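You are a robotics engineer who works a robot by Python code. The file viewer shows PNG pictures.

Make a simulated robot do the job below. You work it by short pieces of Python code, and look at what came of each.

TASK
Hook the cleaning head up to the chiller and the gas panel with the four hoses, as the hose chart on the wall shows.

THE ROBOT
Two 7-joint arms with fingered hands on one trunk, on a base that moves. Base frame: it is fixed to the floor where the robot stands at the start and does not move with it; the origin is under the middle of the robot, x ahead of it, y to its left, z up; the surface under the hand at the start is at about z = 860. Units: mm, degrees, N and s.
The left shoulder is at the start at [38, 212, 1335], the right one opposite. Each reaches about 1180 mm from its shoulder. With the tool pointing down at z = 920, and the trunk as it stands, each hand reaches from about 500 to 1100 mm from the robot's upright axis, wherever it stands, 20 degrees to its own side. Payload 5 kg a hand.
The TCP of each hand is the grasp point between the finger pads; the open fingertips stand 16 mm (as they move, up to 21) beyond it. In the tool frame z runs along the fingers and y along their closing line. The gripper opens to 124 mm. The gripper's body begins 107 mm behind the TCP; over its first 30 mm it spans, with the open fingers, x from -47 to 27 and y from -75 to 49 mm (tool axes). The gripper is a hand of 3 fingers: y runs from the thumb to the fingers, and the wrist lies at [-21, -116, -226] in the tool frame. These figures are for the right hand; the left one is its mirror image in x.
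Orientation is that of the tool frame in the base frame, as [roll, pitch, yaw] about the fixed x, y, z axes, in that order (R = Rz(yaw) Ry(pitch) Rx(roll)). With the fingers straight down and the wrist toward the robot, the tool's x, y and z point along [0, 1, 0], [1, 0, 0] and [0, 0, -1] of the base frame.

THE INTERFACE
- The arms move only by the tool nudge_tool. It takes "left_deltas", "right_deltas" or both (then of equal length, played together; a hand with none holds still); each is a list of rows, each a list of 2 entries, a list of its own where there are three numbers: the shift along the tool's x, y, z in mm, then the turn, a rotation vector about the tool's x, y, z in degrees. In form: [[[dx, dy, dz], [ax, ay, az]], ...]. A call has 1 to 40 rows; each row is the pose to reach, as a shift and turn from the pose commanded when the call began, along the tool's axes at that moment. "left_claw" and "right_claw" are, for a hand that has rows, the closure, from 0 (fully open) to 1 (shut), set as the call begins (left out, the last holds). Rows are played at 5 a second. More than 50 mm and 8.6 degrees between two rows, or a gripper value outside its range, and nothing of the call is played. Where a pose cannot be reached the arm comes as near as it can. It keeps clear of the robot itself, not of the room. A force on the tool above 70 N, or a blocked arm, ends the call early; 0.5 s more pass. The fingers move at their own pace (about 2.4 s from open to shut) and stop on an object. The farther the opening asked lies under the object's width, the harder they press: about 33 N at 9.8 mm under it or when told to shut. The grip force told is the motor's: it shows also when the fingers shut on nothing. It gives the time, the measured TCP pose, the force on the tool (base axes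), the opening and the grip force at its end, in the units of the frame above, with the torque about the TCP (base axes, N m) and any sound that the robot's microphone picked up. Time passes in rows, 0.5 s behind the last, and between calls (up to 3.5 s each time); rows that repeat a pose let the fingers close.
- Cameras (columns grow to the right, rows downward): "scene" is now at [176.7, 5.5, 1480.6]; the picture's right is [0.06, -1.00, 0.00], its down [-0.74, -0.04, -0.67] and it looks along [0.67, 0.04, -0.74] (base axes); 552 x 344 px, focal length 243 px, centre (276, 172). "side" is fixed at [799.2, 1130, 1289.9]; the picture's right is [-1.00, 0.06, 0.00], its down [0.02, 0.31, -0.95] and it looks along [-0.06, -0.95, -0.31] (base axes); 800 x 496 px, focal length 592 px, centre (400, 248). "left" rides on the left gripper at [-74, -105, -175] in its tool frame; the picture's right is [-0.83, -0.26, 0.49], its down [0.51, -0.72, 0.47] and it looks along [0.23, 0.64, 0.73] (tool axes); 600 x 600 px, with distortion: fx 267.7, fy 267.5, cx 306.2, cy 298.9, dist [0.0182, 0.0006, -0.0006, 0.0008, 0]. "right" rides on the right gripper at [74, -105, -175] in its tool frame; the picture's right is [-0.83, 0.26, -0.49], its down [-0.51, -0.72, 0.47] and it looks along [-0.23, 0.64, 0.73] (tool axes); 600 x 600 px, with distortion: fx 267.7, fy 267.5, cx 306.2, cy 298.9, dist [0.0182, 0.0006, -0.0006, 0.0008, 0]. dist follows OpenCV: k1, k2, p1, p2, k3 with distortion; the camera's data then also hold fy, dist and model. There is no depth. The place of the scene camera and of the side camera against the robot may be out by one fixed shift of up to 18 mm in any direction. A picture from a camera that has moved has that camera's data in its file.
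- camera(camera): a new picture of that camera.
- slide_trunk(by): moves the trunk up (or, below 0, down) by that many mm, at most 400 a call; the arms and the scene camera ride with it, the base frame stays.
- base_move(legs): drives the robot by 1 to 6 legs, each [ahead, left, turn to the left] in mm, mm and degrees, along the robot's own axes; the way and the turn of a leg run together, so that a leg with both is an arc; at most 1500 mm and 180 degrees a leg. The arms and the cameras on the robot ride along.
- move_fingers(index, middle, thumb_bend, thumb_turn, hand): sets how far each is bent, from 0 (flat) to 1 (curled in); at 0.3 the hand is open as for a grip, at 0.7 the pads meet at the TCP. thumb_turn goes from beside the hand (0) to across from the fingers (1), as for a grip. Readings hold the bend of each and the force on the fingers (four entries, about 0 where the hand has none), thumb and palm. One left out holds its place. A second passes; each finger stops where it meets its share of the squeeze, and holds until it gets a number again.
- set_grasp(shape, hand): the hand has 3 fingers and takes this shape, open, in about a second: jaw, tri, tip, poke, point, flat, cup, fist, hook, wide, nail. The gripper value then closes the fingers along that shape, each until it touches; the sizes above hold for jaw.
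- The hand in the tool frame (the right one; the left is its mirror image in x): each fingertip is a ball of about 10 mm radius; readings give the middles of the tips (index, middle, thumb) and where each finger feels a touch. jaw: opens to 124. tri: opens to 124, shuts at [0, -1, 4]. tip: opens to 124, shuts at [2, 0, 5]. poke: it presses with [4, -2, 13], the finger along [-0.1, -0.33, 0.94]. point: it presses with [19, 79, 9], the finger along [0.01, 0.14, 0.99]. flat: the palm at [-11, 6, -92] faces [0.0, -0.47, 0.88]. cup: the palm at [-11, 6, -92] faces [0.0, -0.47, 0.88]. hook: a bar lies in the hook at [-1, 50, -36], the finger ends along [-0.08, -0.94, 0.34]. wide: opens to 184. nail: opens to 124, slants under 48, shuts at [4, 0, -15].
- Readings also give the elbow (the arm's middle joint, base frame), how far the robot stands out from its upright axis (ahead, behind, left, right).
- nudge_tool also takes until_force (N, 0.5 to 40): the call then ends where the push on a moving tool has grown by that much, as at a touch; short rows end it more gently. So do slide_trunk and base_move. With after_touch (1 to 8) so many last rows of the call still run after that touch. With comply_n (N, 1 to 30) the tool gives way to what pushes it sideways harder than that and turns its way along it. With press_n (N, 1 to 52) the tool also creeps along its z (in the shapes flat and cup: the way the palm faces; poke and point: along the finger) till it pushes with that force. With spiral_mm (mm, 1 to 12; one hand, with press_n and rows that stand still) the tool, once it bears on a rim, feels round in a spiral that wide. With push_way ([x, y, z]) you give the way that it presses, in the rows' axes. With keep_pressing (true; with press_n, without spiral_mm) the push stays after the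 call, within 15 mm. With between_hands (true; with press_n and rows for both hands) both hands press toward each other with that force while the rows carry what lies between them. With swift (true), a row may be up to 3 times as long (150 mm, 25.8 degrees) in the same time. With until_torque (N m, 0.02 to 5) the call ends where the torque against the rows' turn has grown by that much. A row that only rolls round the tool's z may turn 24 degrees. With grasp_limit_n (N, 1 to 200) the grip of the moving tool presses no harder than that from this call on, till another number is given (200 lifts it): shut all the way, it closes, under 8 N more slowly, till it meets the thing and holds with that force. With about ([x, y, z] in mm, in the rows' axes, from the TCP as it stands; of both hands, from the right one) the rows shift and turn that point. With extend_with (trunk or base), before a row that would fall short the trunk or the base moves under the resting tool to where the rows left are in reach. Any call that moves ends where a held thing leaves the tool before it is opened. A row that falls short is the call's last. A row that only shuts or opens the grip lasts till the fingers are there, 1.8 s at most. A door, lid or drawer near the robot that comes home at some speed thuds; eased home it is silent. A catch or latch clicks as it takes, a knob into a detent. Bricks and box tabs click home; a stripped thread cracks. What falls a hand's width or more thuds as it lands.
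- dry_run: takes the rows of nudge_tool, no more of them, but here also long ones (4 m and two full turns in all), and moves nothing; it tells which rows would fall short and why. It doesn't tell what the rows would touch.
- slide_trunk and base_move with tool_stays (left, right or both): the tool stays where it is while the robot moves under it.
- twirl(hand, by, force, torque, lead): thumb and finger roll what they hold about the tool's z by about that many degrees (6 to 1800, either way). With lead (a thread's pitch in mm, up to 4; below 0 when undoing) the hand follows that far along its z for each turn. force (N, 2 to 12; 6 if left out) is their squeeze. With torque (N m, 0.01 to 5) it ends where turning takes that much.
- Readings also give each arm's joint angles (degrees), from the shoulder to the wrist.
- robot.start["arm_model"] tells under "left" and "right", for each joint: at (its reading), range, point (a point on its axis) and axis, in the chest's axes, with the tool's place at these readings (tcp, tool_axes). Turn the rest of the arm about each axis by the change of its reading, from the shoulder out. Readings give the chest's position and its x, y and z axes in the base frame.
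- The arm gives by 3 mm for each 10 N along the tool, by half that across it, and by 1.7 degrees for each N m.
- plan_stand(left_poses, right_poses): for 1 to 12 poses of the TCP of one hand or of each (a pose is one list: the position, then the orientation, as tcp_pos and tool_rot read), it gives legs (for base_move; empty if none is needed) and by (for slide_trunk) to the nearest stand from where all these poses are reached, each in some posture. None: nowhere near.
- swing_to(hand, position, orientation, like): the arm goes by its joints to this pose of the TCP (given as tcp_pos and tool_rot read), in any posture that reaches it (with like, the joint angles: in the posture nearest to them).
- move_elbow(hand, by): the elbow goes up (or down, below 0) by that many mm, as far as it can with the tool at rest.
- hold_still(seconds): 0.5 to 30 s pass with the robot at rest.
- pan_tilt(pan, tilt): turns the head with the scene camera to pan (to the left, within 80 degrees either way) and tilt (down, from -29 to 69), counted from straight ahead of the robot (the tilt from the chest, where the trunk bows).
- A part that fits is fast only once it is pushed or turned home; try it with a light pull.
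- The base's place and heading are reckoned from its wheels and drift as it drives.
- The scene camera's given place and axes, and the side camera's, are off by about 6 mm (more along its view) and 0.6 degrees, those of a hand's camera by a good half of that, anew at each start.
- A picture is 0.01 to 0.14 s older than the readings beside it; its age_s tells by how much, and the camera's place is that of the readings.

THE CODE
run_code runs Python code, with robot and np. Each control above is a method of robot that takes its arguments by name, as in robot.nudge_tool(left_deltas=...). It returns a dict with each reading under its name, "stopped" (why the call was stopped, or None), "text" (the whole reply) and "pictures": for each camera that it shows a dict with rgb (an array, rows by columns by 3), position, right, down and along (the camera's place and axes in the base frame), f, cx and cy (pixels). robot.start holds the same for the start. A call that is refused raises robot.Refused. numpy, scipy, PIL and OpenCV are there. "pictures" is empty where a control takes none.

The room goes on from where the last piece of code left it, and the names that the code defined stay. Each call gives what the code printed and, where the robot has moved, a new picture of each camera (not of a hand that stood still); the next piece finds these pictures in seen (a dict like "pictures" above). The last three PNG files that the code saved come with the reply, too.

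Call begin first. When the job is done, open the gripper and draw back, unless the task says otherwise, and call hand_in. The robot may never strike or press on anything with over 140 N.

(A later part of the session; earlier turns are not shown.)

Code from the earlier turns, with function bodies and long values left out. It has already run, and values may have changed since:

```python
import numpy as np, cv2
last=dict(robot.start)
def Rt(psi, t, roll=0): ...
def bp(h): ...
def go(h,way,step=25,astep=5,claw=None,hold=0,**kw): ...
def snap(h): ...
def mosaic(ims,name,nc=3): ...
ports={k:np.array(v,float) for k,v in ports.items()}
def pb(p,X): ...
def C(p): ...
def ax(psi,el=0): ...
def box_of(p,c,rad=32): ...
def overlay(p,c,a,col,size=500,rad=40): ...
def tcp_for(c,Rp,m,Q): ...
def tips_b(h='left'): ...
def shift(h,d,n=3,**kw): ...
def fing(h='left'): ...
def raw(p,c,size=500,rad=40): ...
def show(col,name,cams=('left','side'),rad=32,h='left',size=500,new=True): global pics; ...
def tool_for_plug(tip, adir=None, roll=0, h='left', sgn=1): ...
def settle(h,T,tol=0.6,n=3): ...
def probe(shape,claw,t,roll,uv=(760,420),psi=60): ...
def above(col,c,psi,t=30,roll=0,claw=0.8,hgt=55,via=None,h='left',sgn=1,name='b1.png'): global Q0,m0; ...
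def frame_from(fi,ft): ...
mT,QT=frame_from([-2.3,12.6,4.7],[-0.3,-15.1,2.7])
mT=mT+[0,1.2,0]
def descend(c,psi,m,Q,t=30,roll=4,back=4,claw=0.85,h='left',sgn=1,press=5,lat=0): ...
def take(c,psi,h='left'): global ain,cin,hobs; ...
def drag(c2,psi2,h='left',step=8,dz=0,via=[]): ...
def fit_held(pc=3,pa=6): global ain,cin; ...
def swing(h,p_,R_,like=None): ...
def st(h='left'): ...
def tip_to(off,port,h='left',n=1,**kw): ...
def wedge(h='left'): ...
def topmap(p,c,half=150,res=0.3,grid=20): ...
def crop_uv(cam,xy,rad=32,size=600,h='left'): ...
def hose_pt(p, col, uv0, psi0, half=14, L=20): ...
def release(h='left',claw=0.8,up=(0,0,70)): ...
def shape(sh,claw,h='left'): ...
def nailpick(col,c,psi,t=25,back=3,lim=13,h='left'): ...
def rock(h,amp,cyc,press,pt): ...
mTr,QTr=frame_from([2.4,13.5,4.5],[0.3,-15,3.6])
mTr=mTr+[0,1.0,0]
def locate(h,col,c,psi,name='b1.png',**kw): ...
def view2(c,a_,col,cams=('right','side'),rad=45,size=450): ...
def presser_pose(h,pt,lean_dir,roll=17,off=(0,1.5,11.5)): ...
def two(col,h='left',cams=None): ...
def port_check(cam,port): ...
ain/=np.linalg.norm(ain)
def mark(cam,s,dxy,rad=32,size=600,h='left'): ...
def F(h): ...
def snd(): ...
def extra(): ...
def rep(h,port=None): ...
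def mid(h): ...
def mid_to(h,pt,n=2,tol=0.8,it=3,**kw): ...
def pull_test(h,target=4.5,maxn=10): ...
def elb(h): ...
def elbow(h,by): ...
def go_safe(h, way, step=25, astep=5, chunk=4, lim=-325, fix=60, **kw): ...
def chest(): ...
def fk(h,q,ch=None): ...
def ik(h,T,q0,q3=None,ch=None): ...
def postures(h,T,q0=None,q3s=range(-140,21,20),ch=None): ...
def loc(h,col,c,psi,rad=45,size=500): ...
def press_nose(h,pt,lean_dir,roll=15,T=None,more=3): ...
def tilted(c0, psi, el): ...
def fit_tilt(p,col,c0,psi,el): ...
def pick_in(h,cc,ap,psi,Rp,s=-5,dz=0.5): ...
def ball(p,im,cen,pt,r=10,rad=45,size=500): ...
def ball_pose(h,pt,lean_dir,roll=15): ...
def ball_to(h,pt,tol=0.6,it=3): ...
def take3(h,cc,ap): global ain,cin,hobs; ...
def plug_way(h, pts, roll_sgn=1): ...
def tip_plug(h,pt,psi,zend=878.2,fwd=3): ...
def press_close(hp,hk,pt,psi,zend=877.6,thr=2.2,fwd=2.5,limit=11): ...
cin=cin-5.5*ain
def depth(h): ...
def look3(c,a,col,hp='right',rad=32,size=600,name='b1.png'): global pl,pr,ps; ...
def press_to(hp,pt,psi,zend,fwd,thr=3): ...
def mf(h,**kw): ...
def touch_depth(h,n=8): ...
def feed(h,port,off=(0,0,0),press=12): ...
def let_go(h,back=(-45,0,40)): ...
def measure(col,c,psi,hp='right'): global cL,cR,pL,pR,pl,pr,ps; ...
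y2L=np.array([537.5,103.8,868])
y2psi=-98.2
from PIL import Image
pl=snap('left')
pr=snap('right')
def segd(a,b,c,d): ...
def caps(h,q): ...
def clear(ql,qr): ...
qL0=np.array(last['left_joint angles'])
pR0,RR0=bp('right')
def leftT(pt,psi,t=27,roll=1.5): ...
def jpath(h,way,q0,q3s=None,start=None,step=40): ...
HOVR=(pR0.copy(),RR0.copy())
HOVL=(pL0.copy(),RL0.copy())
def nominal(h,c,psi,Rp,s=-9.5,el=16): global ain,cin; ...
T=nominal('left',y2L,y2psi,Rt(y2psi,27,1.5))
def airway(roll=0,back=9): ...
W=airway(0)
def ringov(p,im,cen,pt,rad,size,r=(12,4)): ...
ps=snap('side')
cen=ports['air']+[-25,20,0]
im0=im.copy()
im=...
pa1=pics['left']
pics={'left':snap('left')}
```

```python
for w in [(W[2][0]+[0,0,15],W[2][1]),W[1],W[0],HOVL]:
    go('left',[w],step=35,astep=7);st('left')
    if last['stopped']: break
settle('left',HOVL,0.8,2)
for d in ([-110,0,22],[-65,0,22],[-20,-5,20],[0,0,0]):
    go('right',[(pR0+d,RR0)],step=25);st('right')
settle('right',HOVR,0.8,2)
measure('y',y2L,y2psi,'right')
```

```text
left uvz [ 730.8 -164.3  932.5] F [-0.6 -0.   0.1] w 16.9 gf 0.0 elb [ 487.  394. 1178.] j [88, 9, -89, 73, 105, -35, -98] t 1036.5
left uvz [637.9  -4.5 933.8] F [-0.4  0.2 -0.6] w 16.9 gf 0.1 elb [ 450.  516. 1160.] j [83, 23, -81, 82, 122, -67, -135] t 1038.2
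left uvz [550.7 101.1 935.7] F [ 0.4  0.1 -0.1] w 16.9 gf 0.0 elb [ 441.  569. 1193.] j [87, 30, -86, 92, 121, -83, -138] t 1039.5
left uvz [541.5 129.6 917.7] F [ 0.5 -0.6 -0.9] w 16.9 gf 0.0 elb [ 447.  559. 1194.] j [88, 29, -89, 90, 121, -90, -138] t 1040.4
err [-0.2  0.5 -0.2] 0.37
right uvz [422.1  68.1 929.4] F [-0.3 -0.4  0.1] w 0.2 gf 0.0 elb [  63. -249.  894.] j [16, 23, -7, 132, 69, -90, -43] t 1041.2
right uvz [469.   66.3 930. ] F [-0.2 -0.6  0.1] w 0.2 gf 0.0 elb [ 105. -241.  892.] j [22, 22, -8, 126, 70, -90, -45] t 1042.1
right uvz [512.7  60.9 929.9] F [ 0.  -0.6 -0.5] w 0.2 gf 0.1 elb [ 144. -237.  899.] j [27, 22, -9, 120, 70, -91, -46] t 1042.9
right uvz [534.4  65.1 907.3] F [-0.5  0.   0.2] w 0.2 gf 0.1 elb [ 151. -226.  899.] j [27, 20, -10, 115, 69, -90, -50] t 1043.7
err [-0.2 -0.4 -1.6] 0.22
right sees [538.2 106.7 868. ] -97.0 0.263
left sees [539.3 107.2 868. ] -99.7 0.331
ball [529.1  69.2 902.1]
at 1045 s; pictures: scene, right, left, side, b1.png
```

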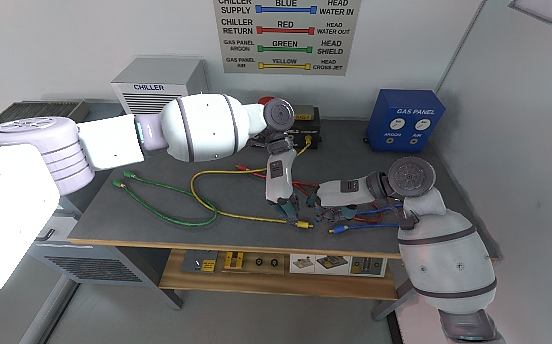

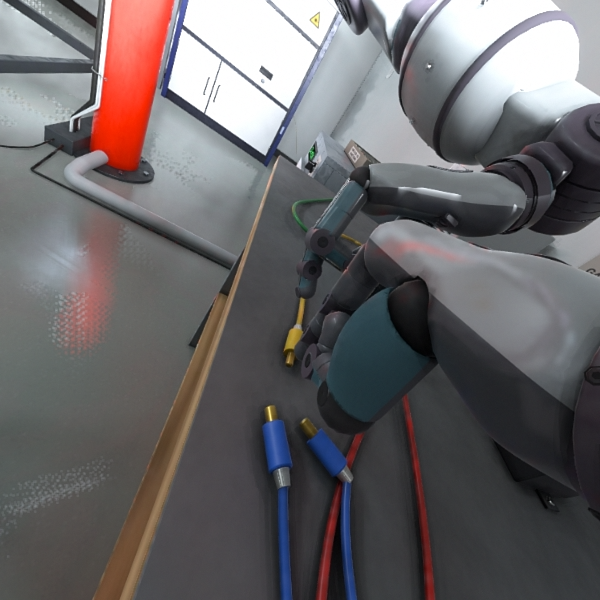

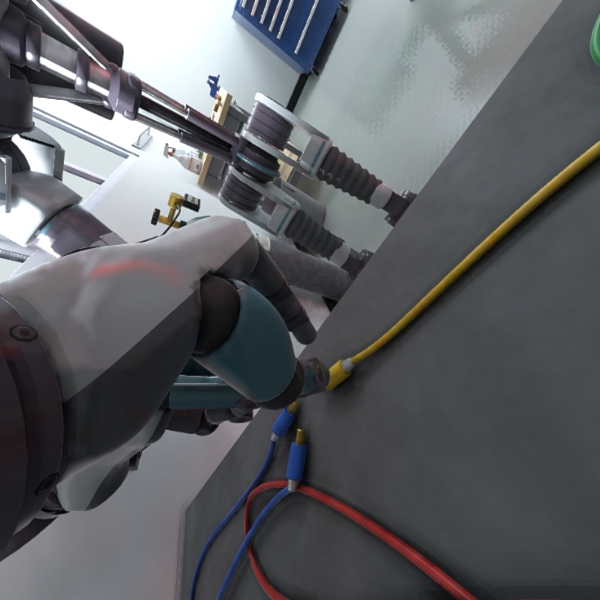

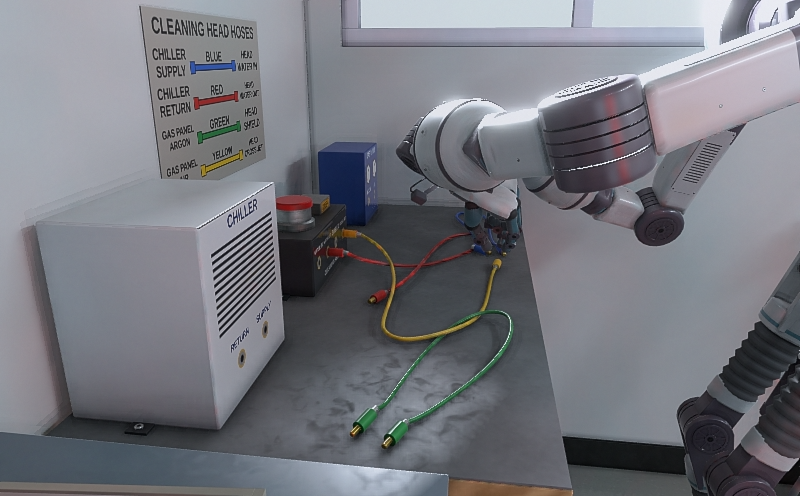

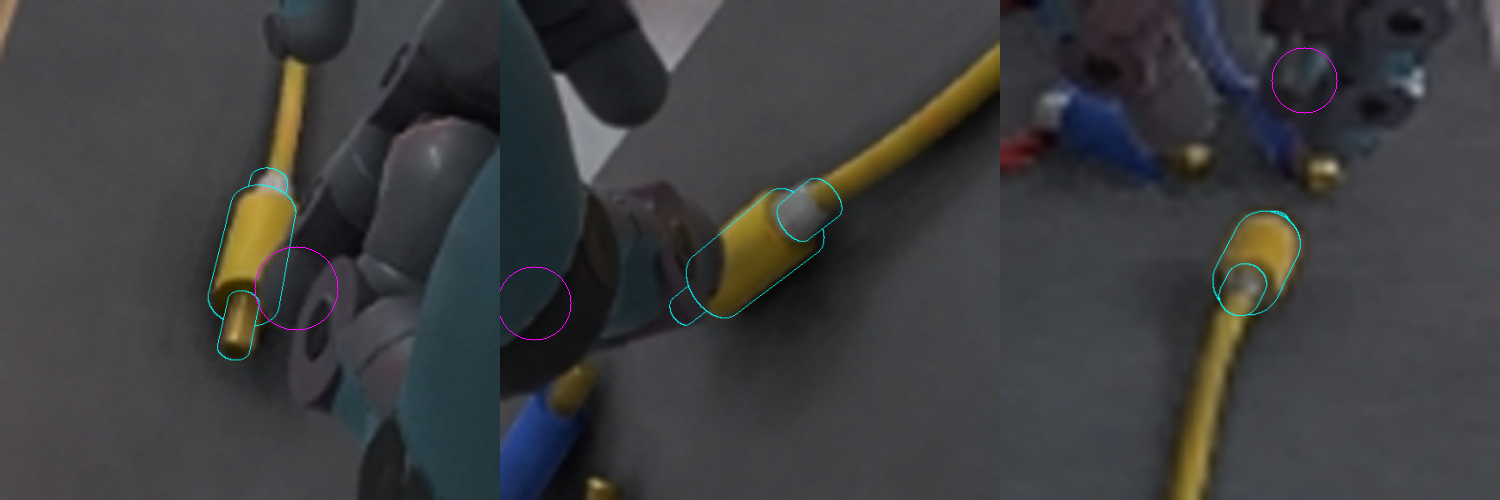

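```python
psi=-98.2;a=ax(psi);cL=np.array([538.2,104.0,868]);cR=np.array([537.2,106.0,868])
i0=overlay(pl,cL,a,'y',500,35);i1=overlay(pr,cR,a,'y',500,35);mosaic([i0,i1],'b2.png',2)
cc,ap=tilted(cL-2*a,psi,16);Rp=Rt(psi,27,1.5)
Tp=pick_in('left',cc,ap,psi,Rp,s=-9,dz=-0.3)
pt=cR+25.5*a;ball_to('right',[pt[0],pt[1],886])
look3(cL,a,'y')
```

```text
err [-0.5  0.4  0.4] 0.23
STOPPED stopped in row 5 (left hand): the force on the tool changed by as much as was asked; the commanded pose now lies on the row's line, as far along as the tool got
pin [539.3 111.8 874.3] mid [539.3 110.6 873.4] F [0.5 0.3 1.8] [0.1, 0.1, 0.1, 0.1, 1.4, 0.1]
[[521.4 113.3 873.2]
 [557.2 107.9 873.6]]
ball err [-0.3 -0.3 -2.8]
at 1053 s; pictures: scene, right, left, side, b2.png, b1.png
```

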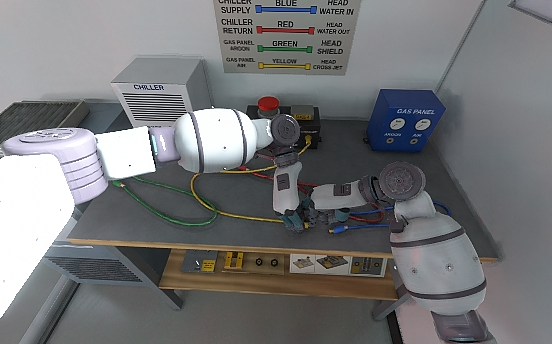

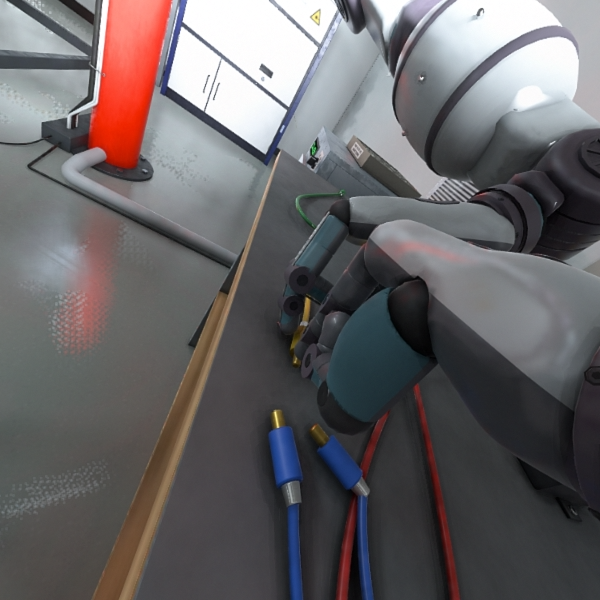

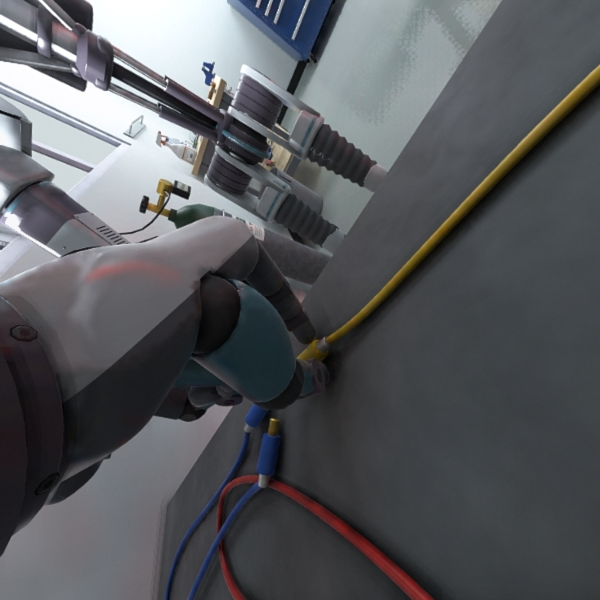

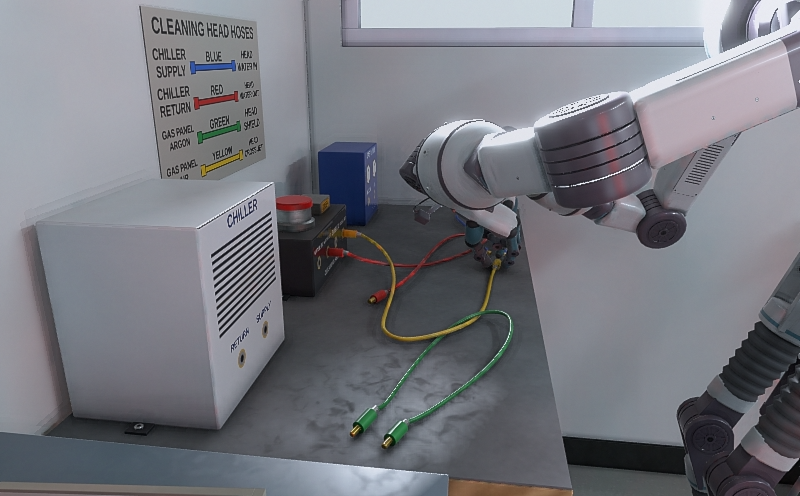

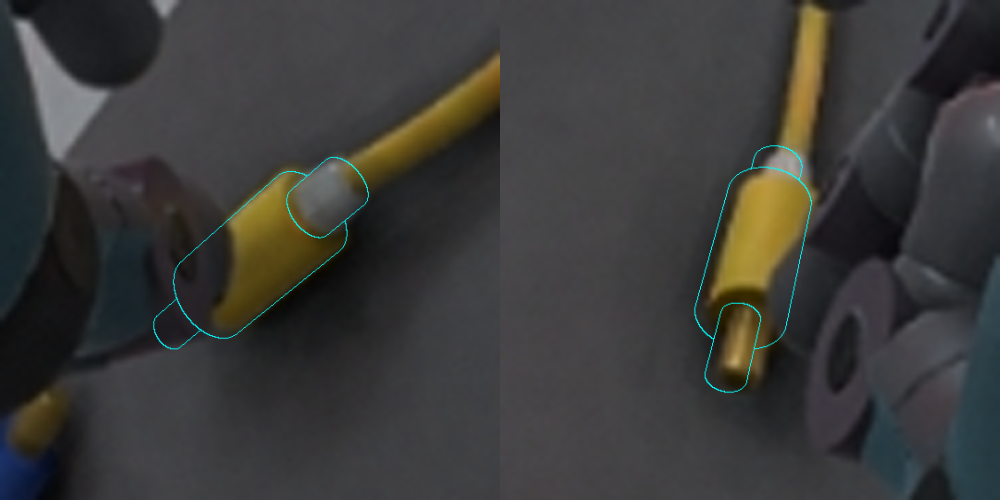

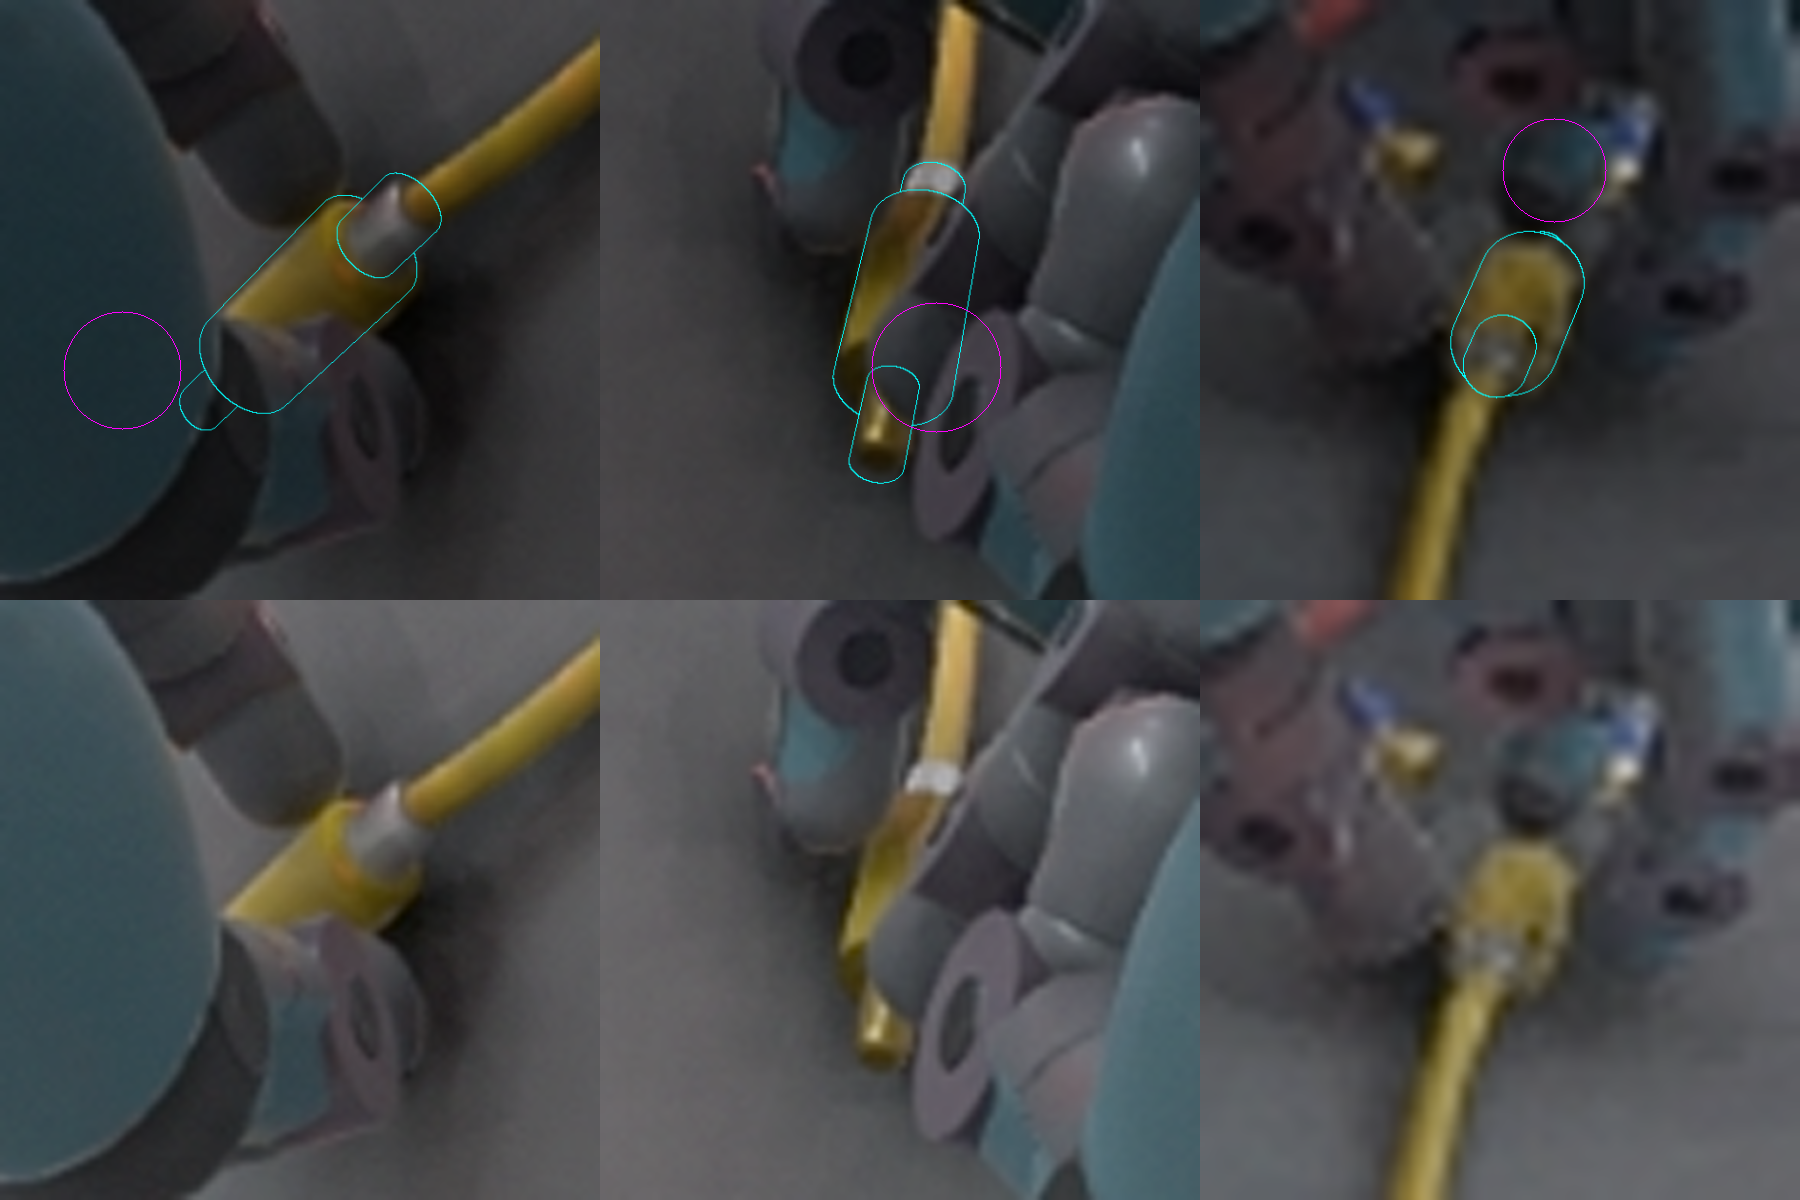

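```python
press_to('right',pt,psi,879.3,2)
look3(*tilted(cL,psi,12),'y')
```

```text
press None [533.1  78.7 881.1] fwd 2.1 lat -0.2 [ 0.3 -0.6 -0.3] 0.0 [4.5, 1.3, 4.5]
at 1055 s; pictures: scene, right, side, b1.png
```

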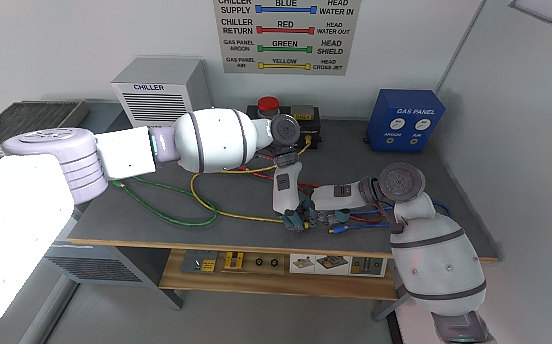

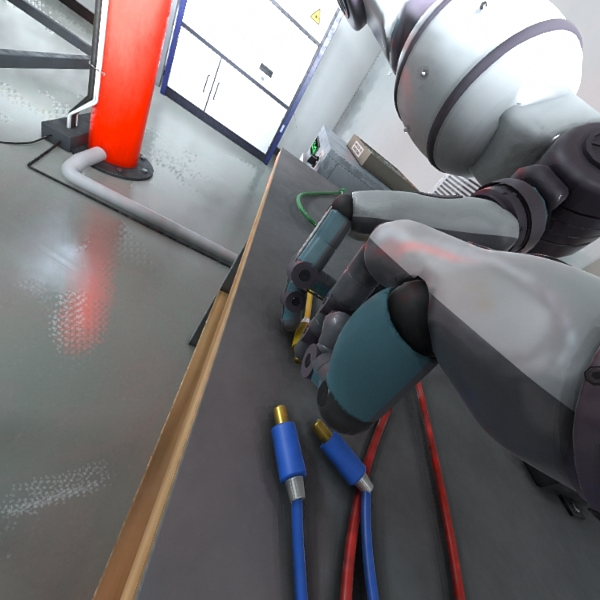

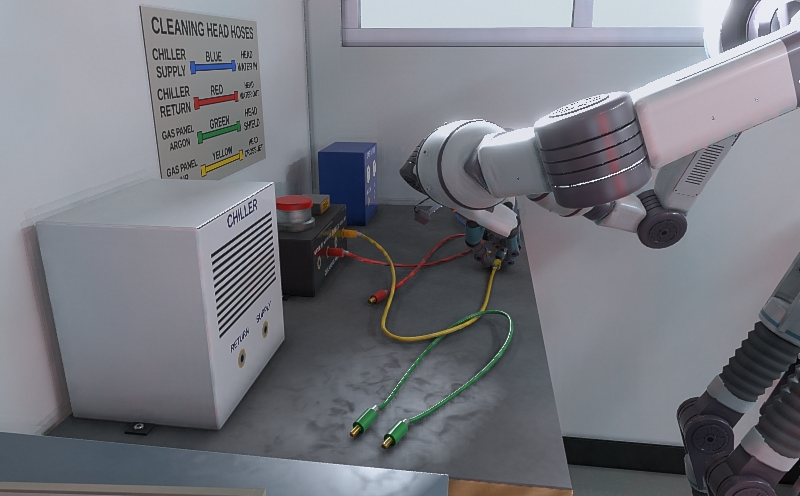

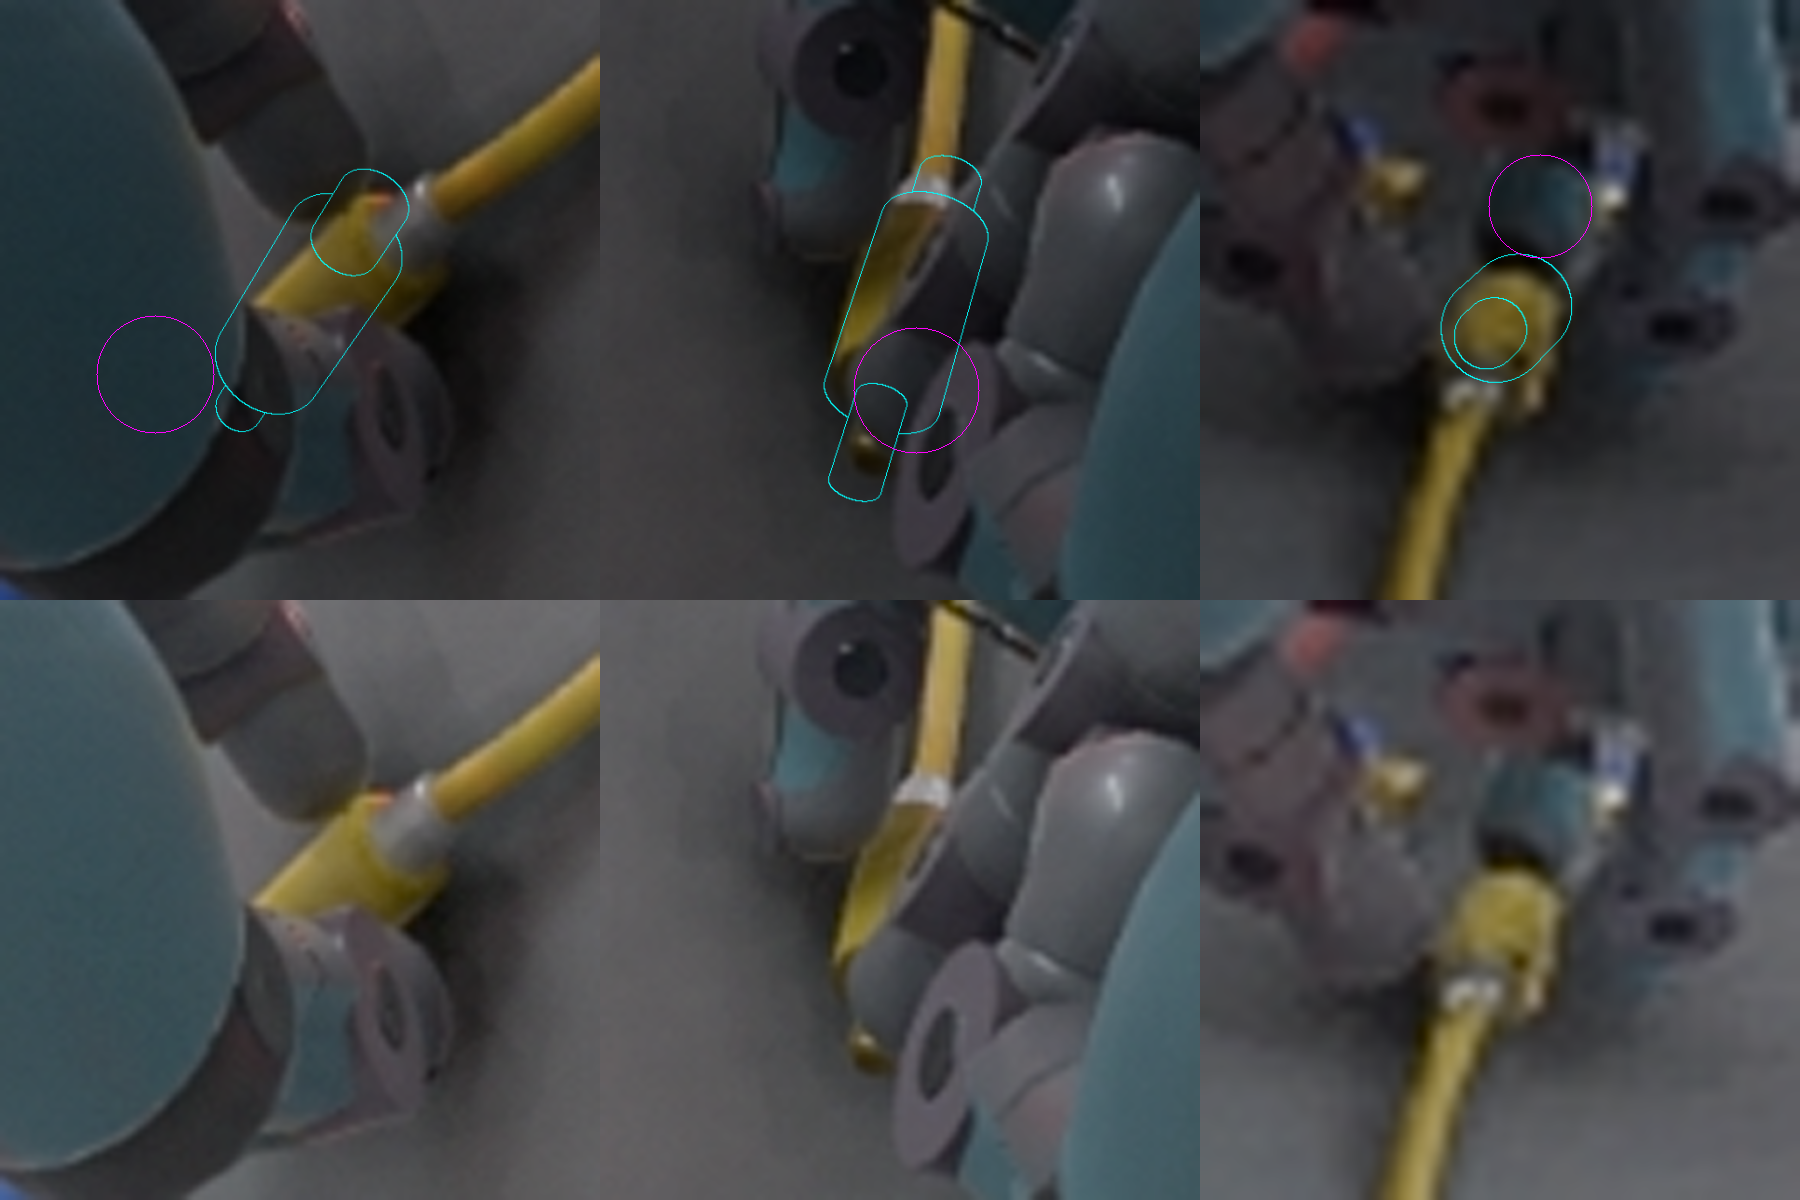

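```python
press_to('right',pt,psi,878.3,0.5)
look3(*tilted(cL,psi,12),'y')
```

```text
press None [533.1  79.8 878.3] fwd 1.1 lat -0.4 [ 1.7 -0.3  2.1] 2.5 [4.5, 1.3, 4.5]
at 1056 s; pictures: scene, side, b1.png
```

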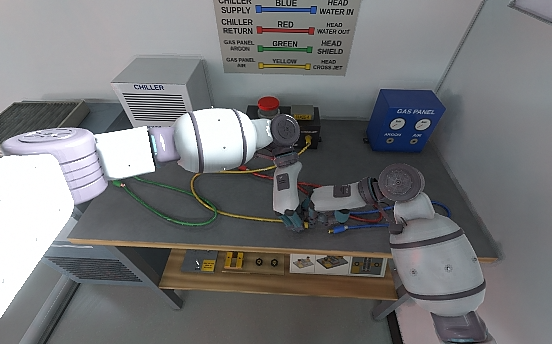

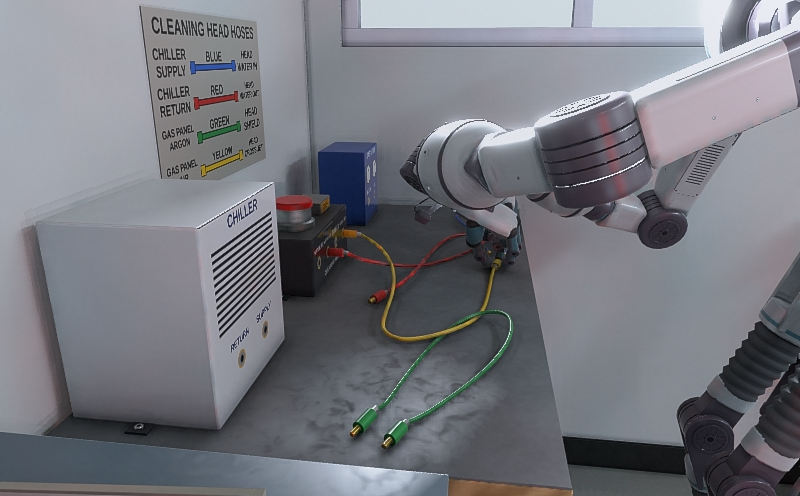

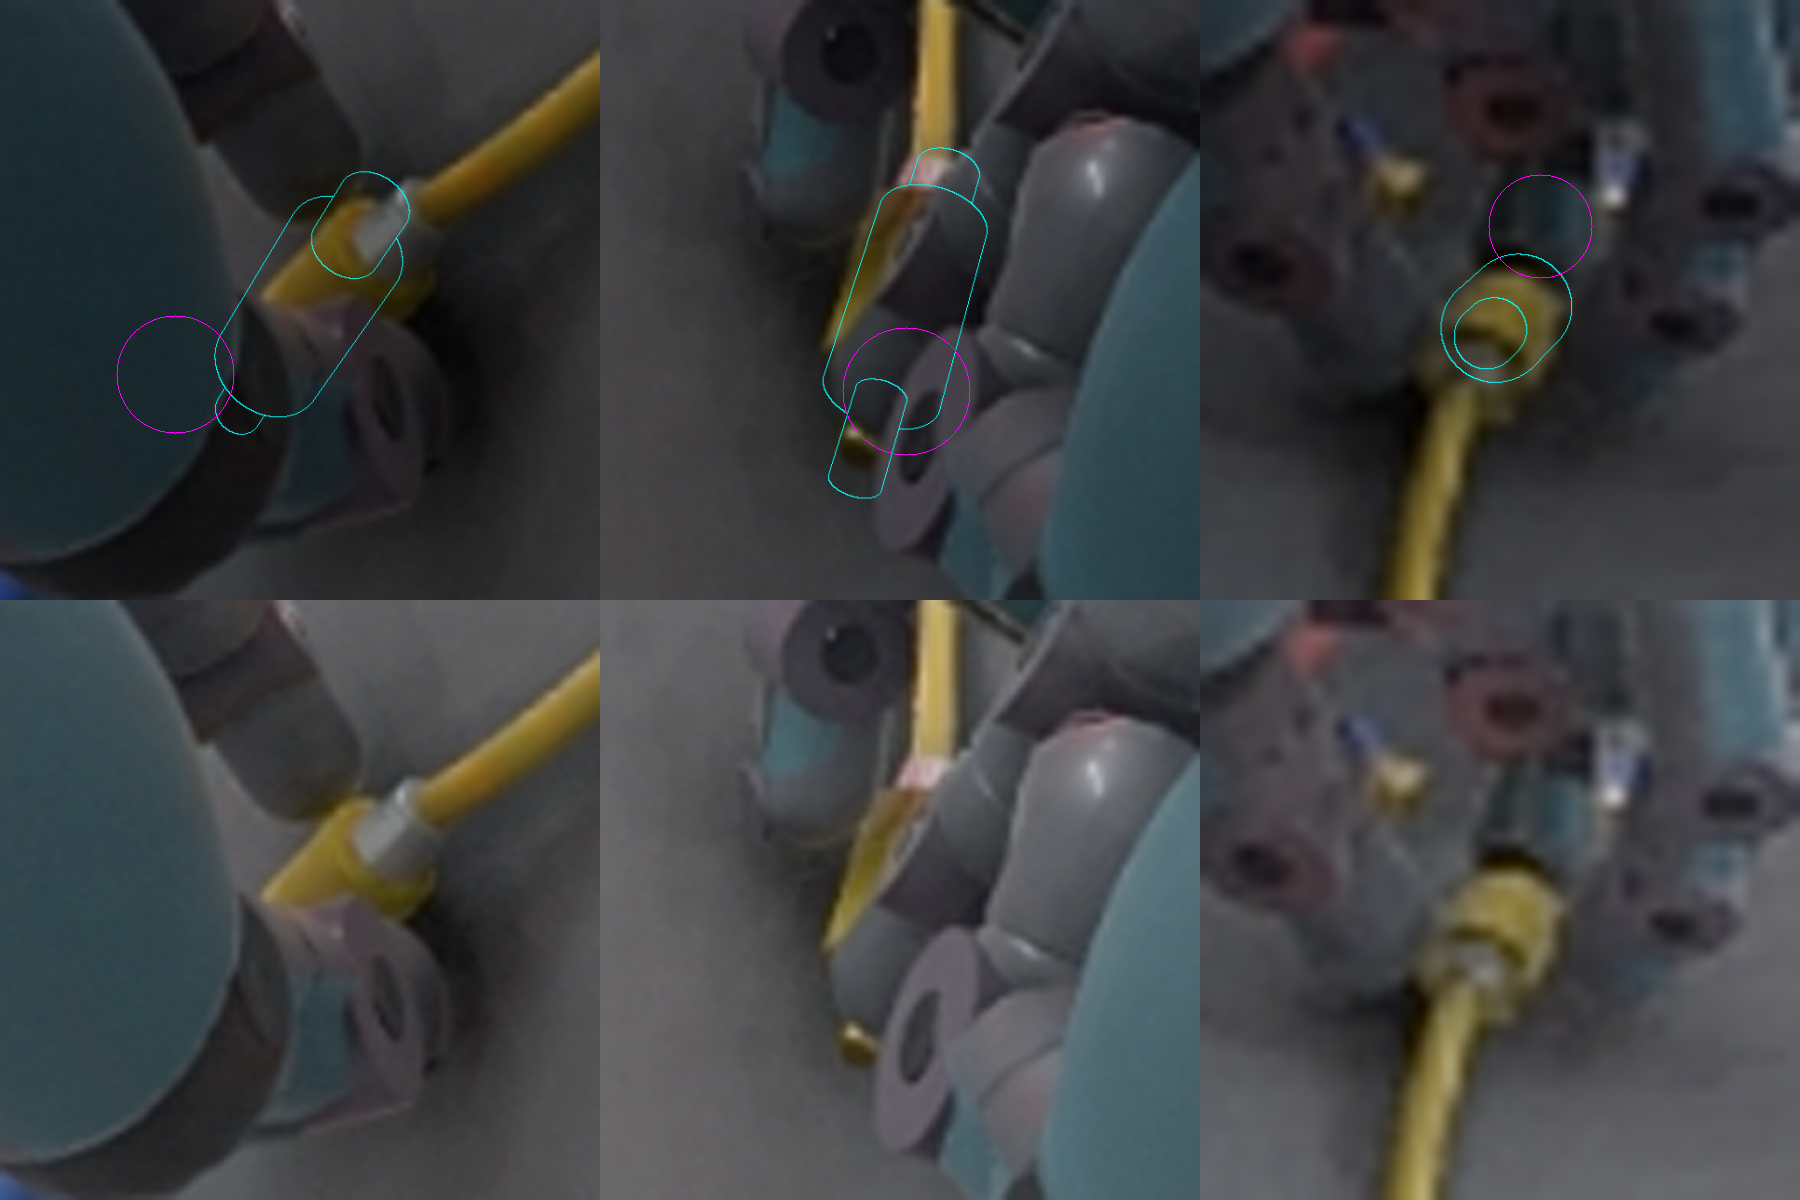

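```python
fing('left');fing('right');print(F('left'),F('right'));print(tips_b('left'),tips_b('right'))
ims=[]
for el in (4,8):
    cc_,ap_=tilted(cL-1.0*a,psi,el)
    ims+=[overlay(p,cc_+(cR-cL if p is pr else 0),ap_,'y',600,26) for p in (pl,pr,ps)]
mosaic(ims,'b1.png',3)
mosaic([raw(p,cL+[0,-8,8],900,30) for p in (pr,ps)],'b2.png',2)
```

```text
tips [[-2.0, 17.1, 5.3], [13.8, -4.1, -55.6], [-0.3, -18.9, 4.2]] ff [0.0, 0.0, 0.1, 0.0, 1.4, 0.0] w 15.1 gf 0.0 []
tips [[4.5, 1.3, 4.5], [-12.5, -4.4, -56.8], [8.4, -5.6, -49.9]] ff [2.5, 0.0, 0.0, 0.0, 0.0, 0.1] w 0.2 gf 0.0 []
[-1.2  1.7  2.2] [ 1.7 -0.3  2.1]
[[521.1 113.5 873.2]
 [547.4 124.  933.3]
 [556.8 108.3 872.8]] [[533.1  79.8 878.3]
 [546.5  56.  936. ]
 [525.9  59.8 929. ]]
at 1056 s; pictures: b1.png, b2.png
```

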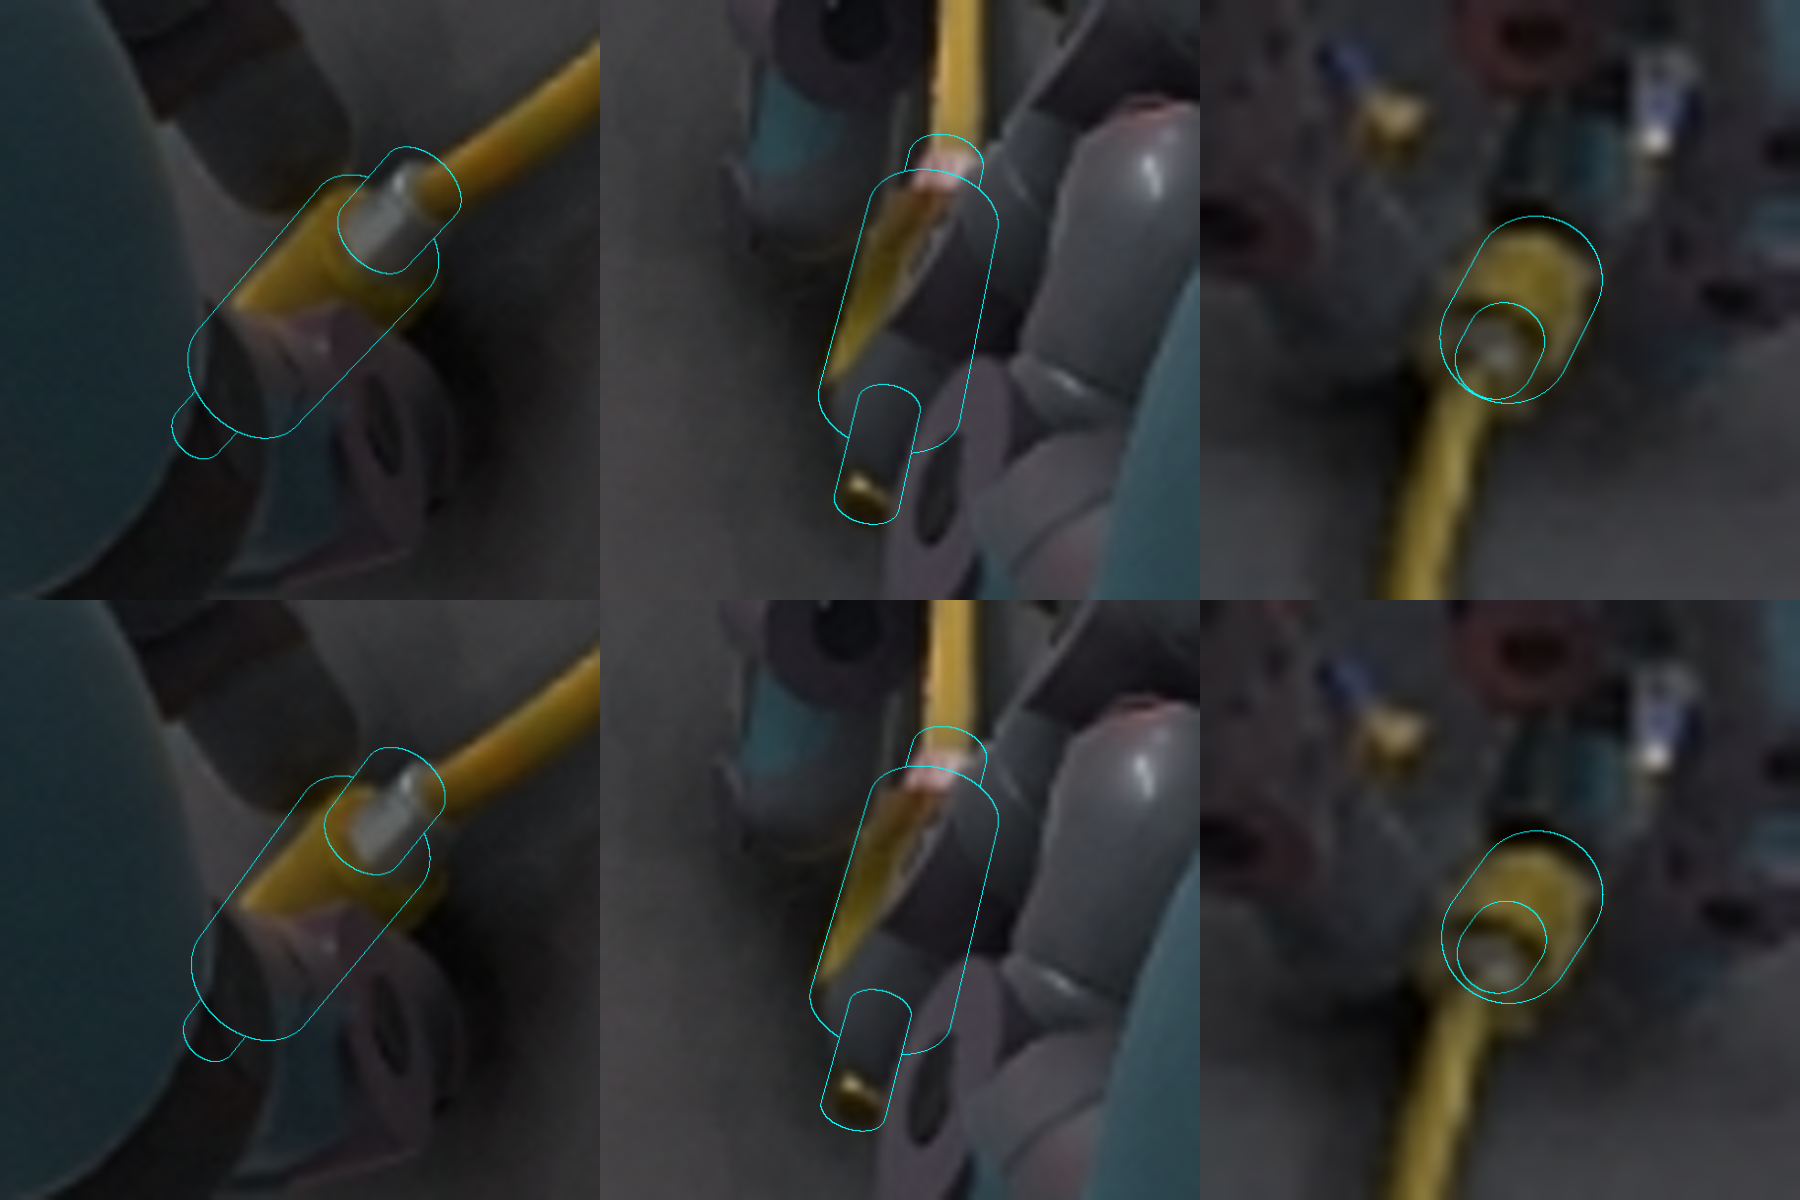

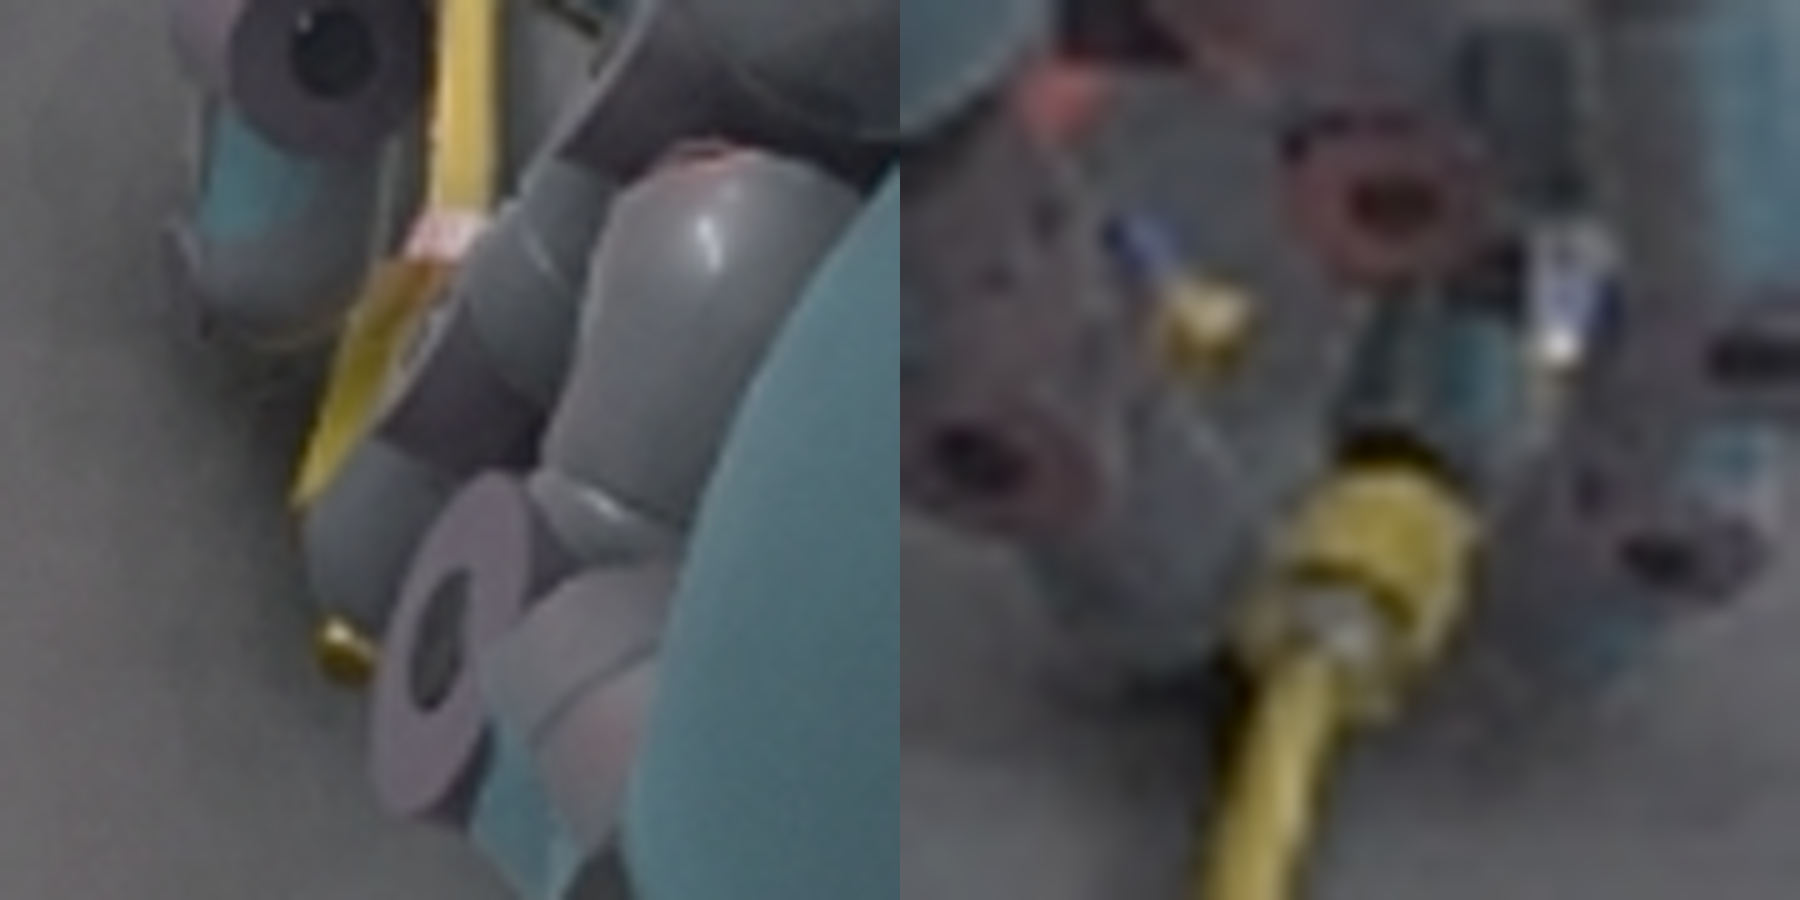

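```python
shift('left',[0.6,0,0.5],n=4,claw=0.835)
fing('left');fing('right');print(F('left'),F('right'));print(tips_b('left')[[0,2]],tips_b('right')[0])
look3(*tilted(cL-a,psi,12),'y')
```

```text
tips [[-2.5, 20.0, 5.5], [13.8, -4.1, -55.6], [-0.2, -20.5, 4.3]] ff [0.1, 0.0, 0.1, 0.1, 0.3, 0.0] w 18.9 gf 0.1 ['left_touch: [-, [20.2, -5.5, -45.4], -]']
tips [[4.0, 0.7, 4.4], [-12.5, -4.4, -56.8], [8.6, -4.6, -50.3]] ff [3.6, 0.1, 0.1, 0.1, 0.0, 0.1] w 0.2 gf 0.1 ['right_touch: [[3.2, 4.7, 13.9], [-8.1, 47.7, -33.3], -]']
[ 0.   0.8 -0.3] [-0.2 -1.2  2.5]
[[518.9 114.4 873.1]
 [559.  108.1 872.6]] [533.9  79.3 878.6]
at 1058 s; pictures: scene, left, side, b1.png
```

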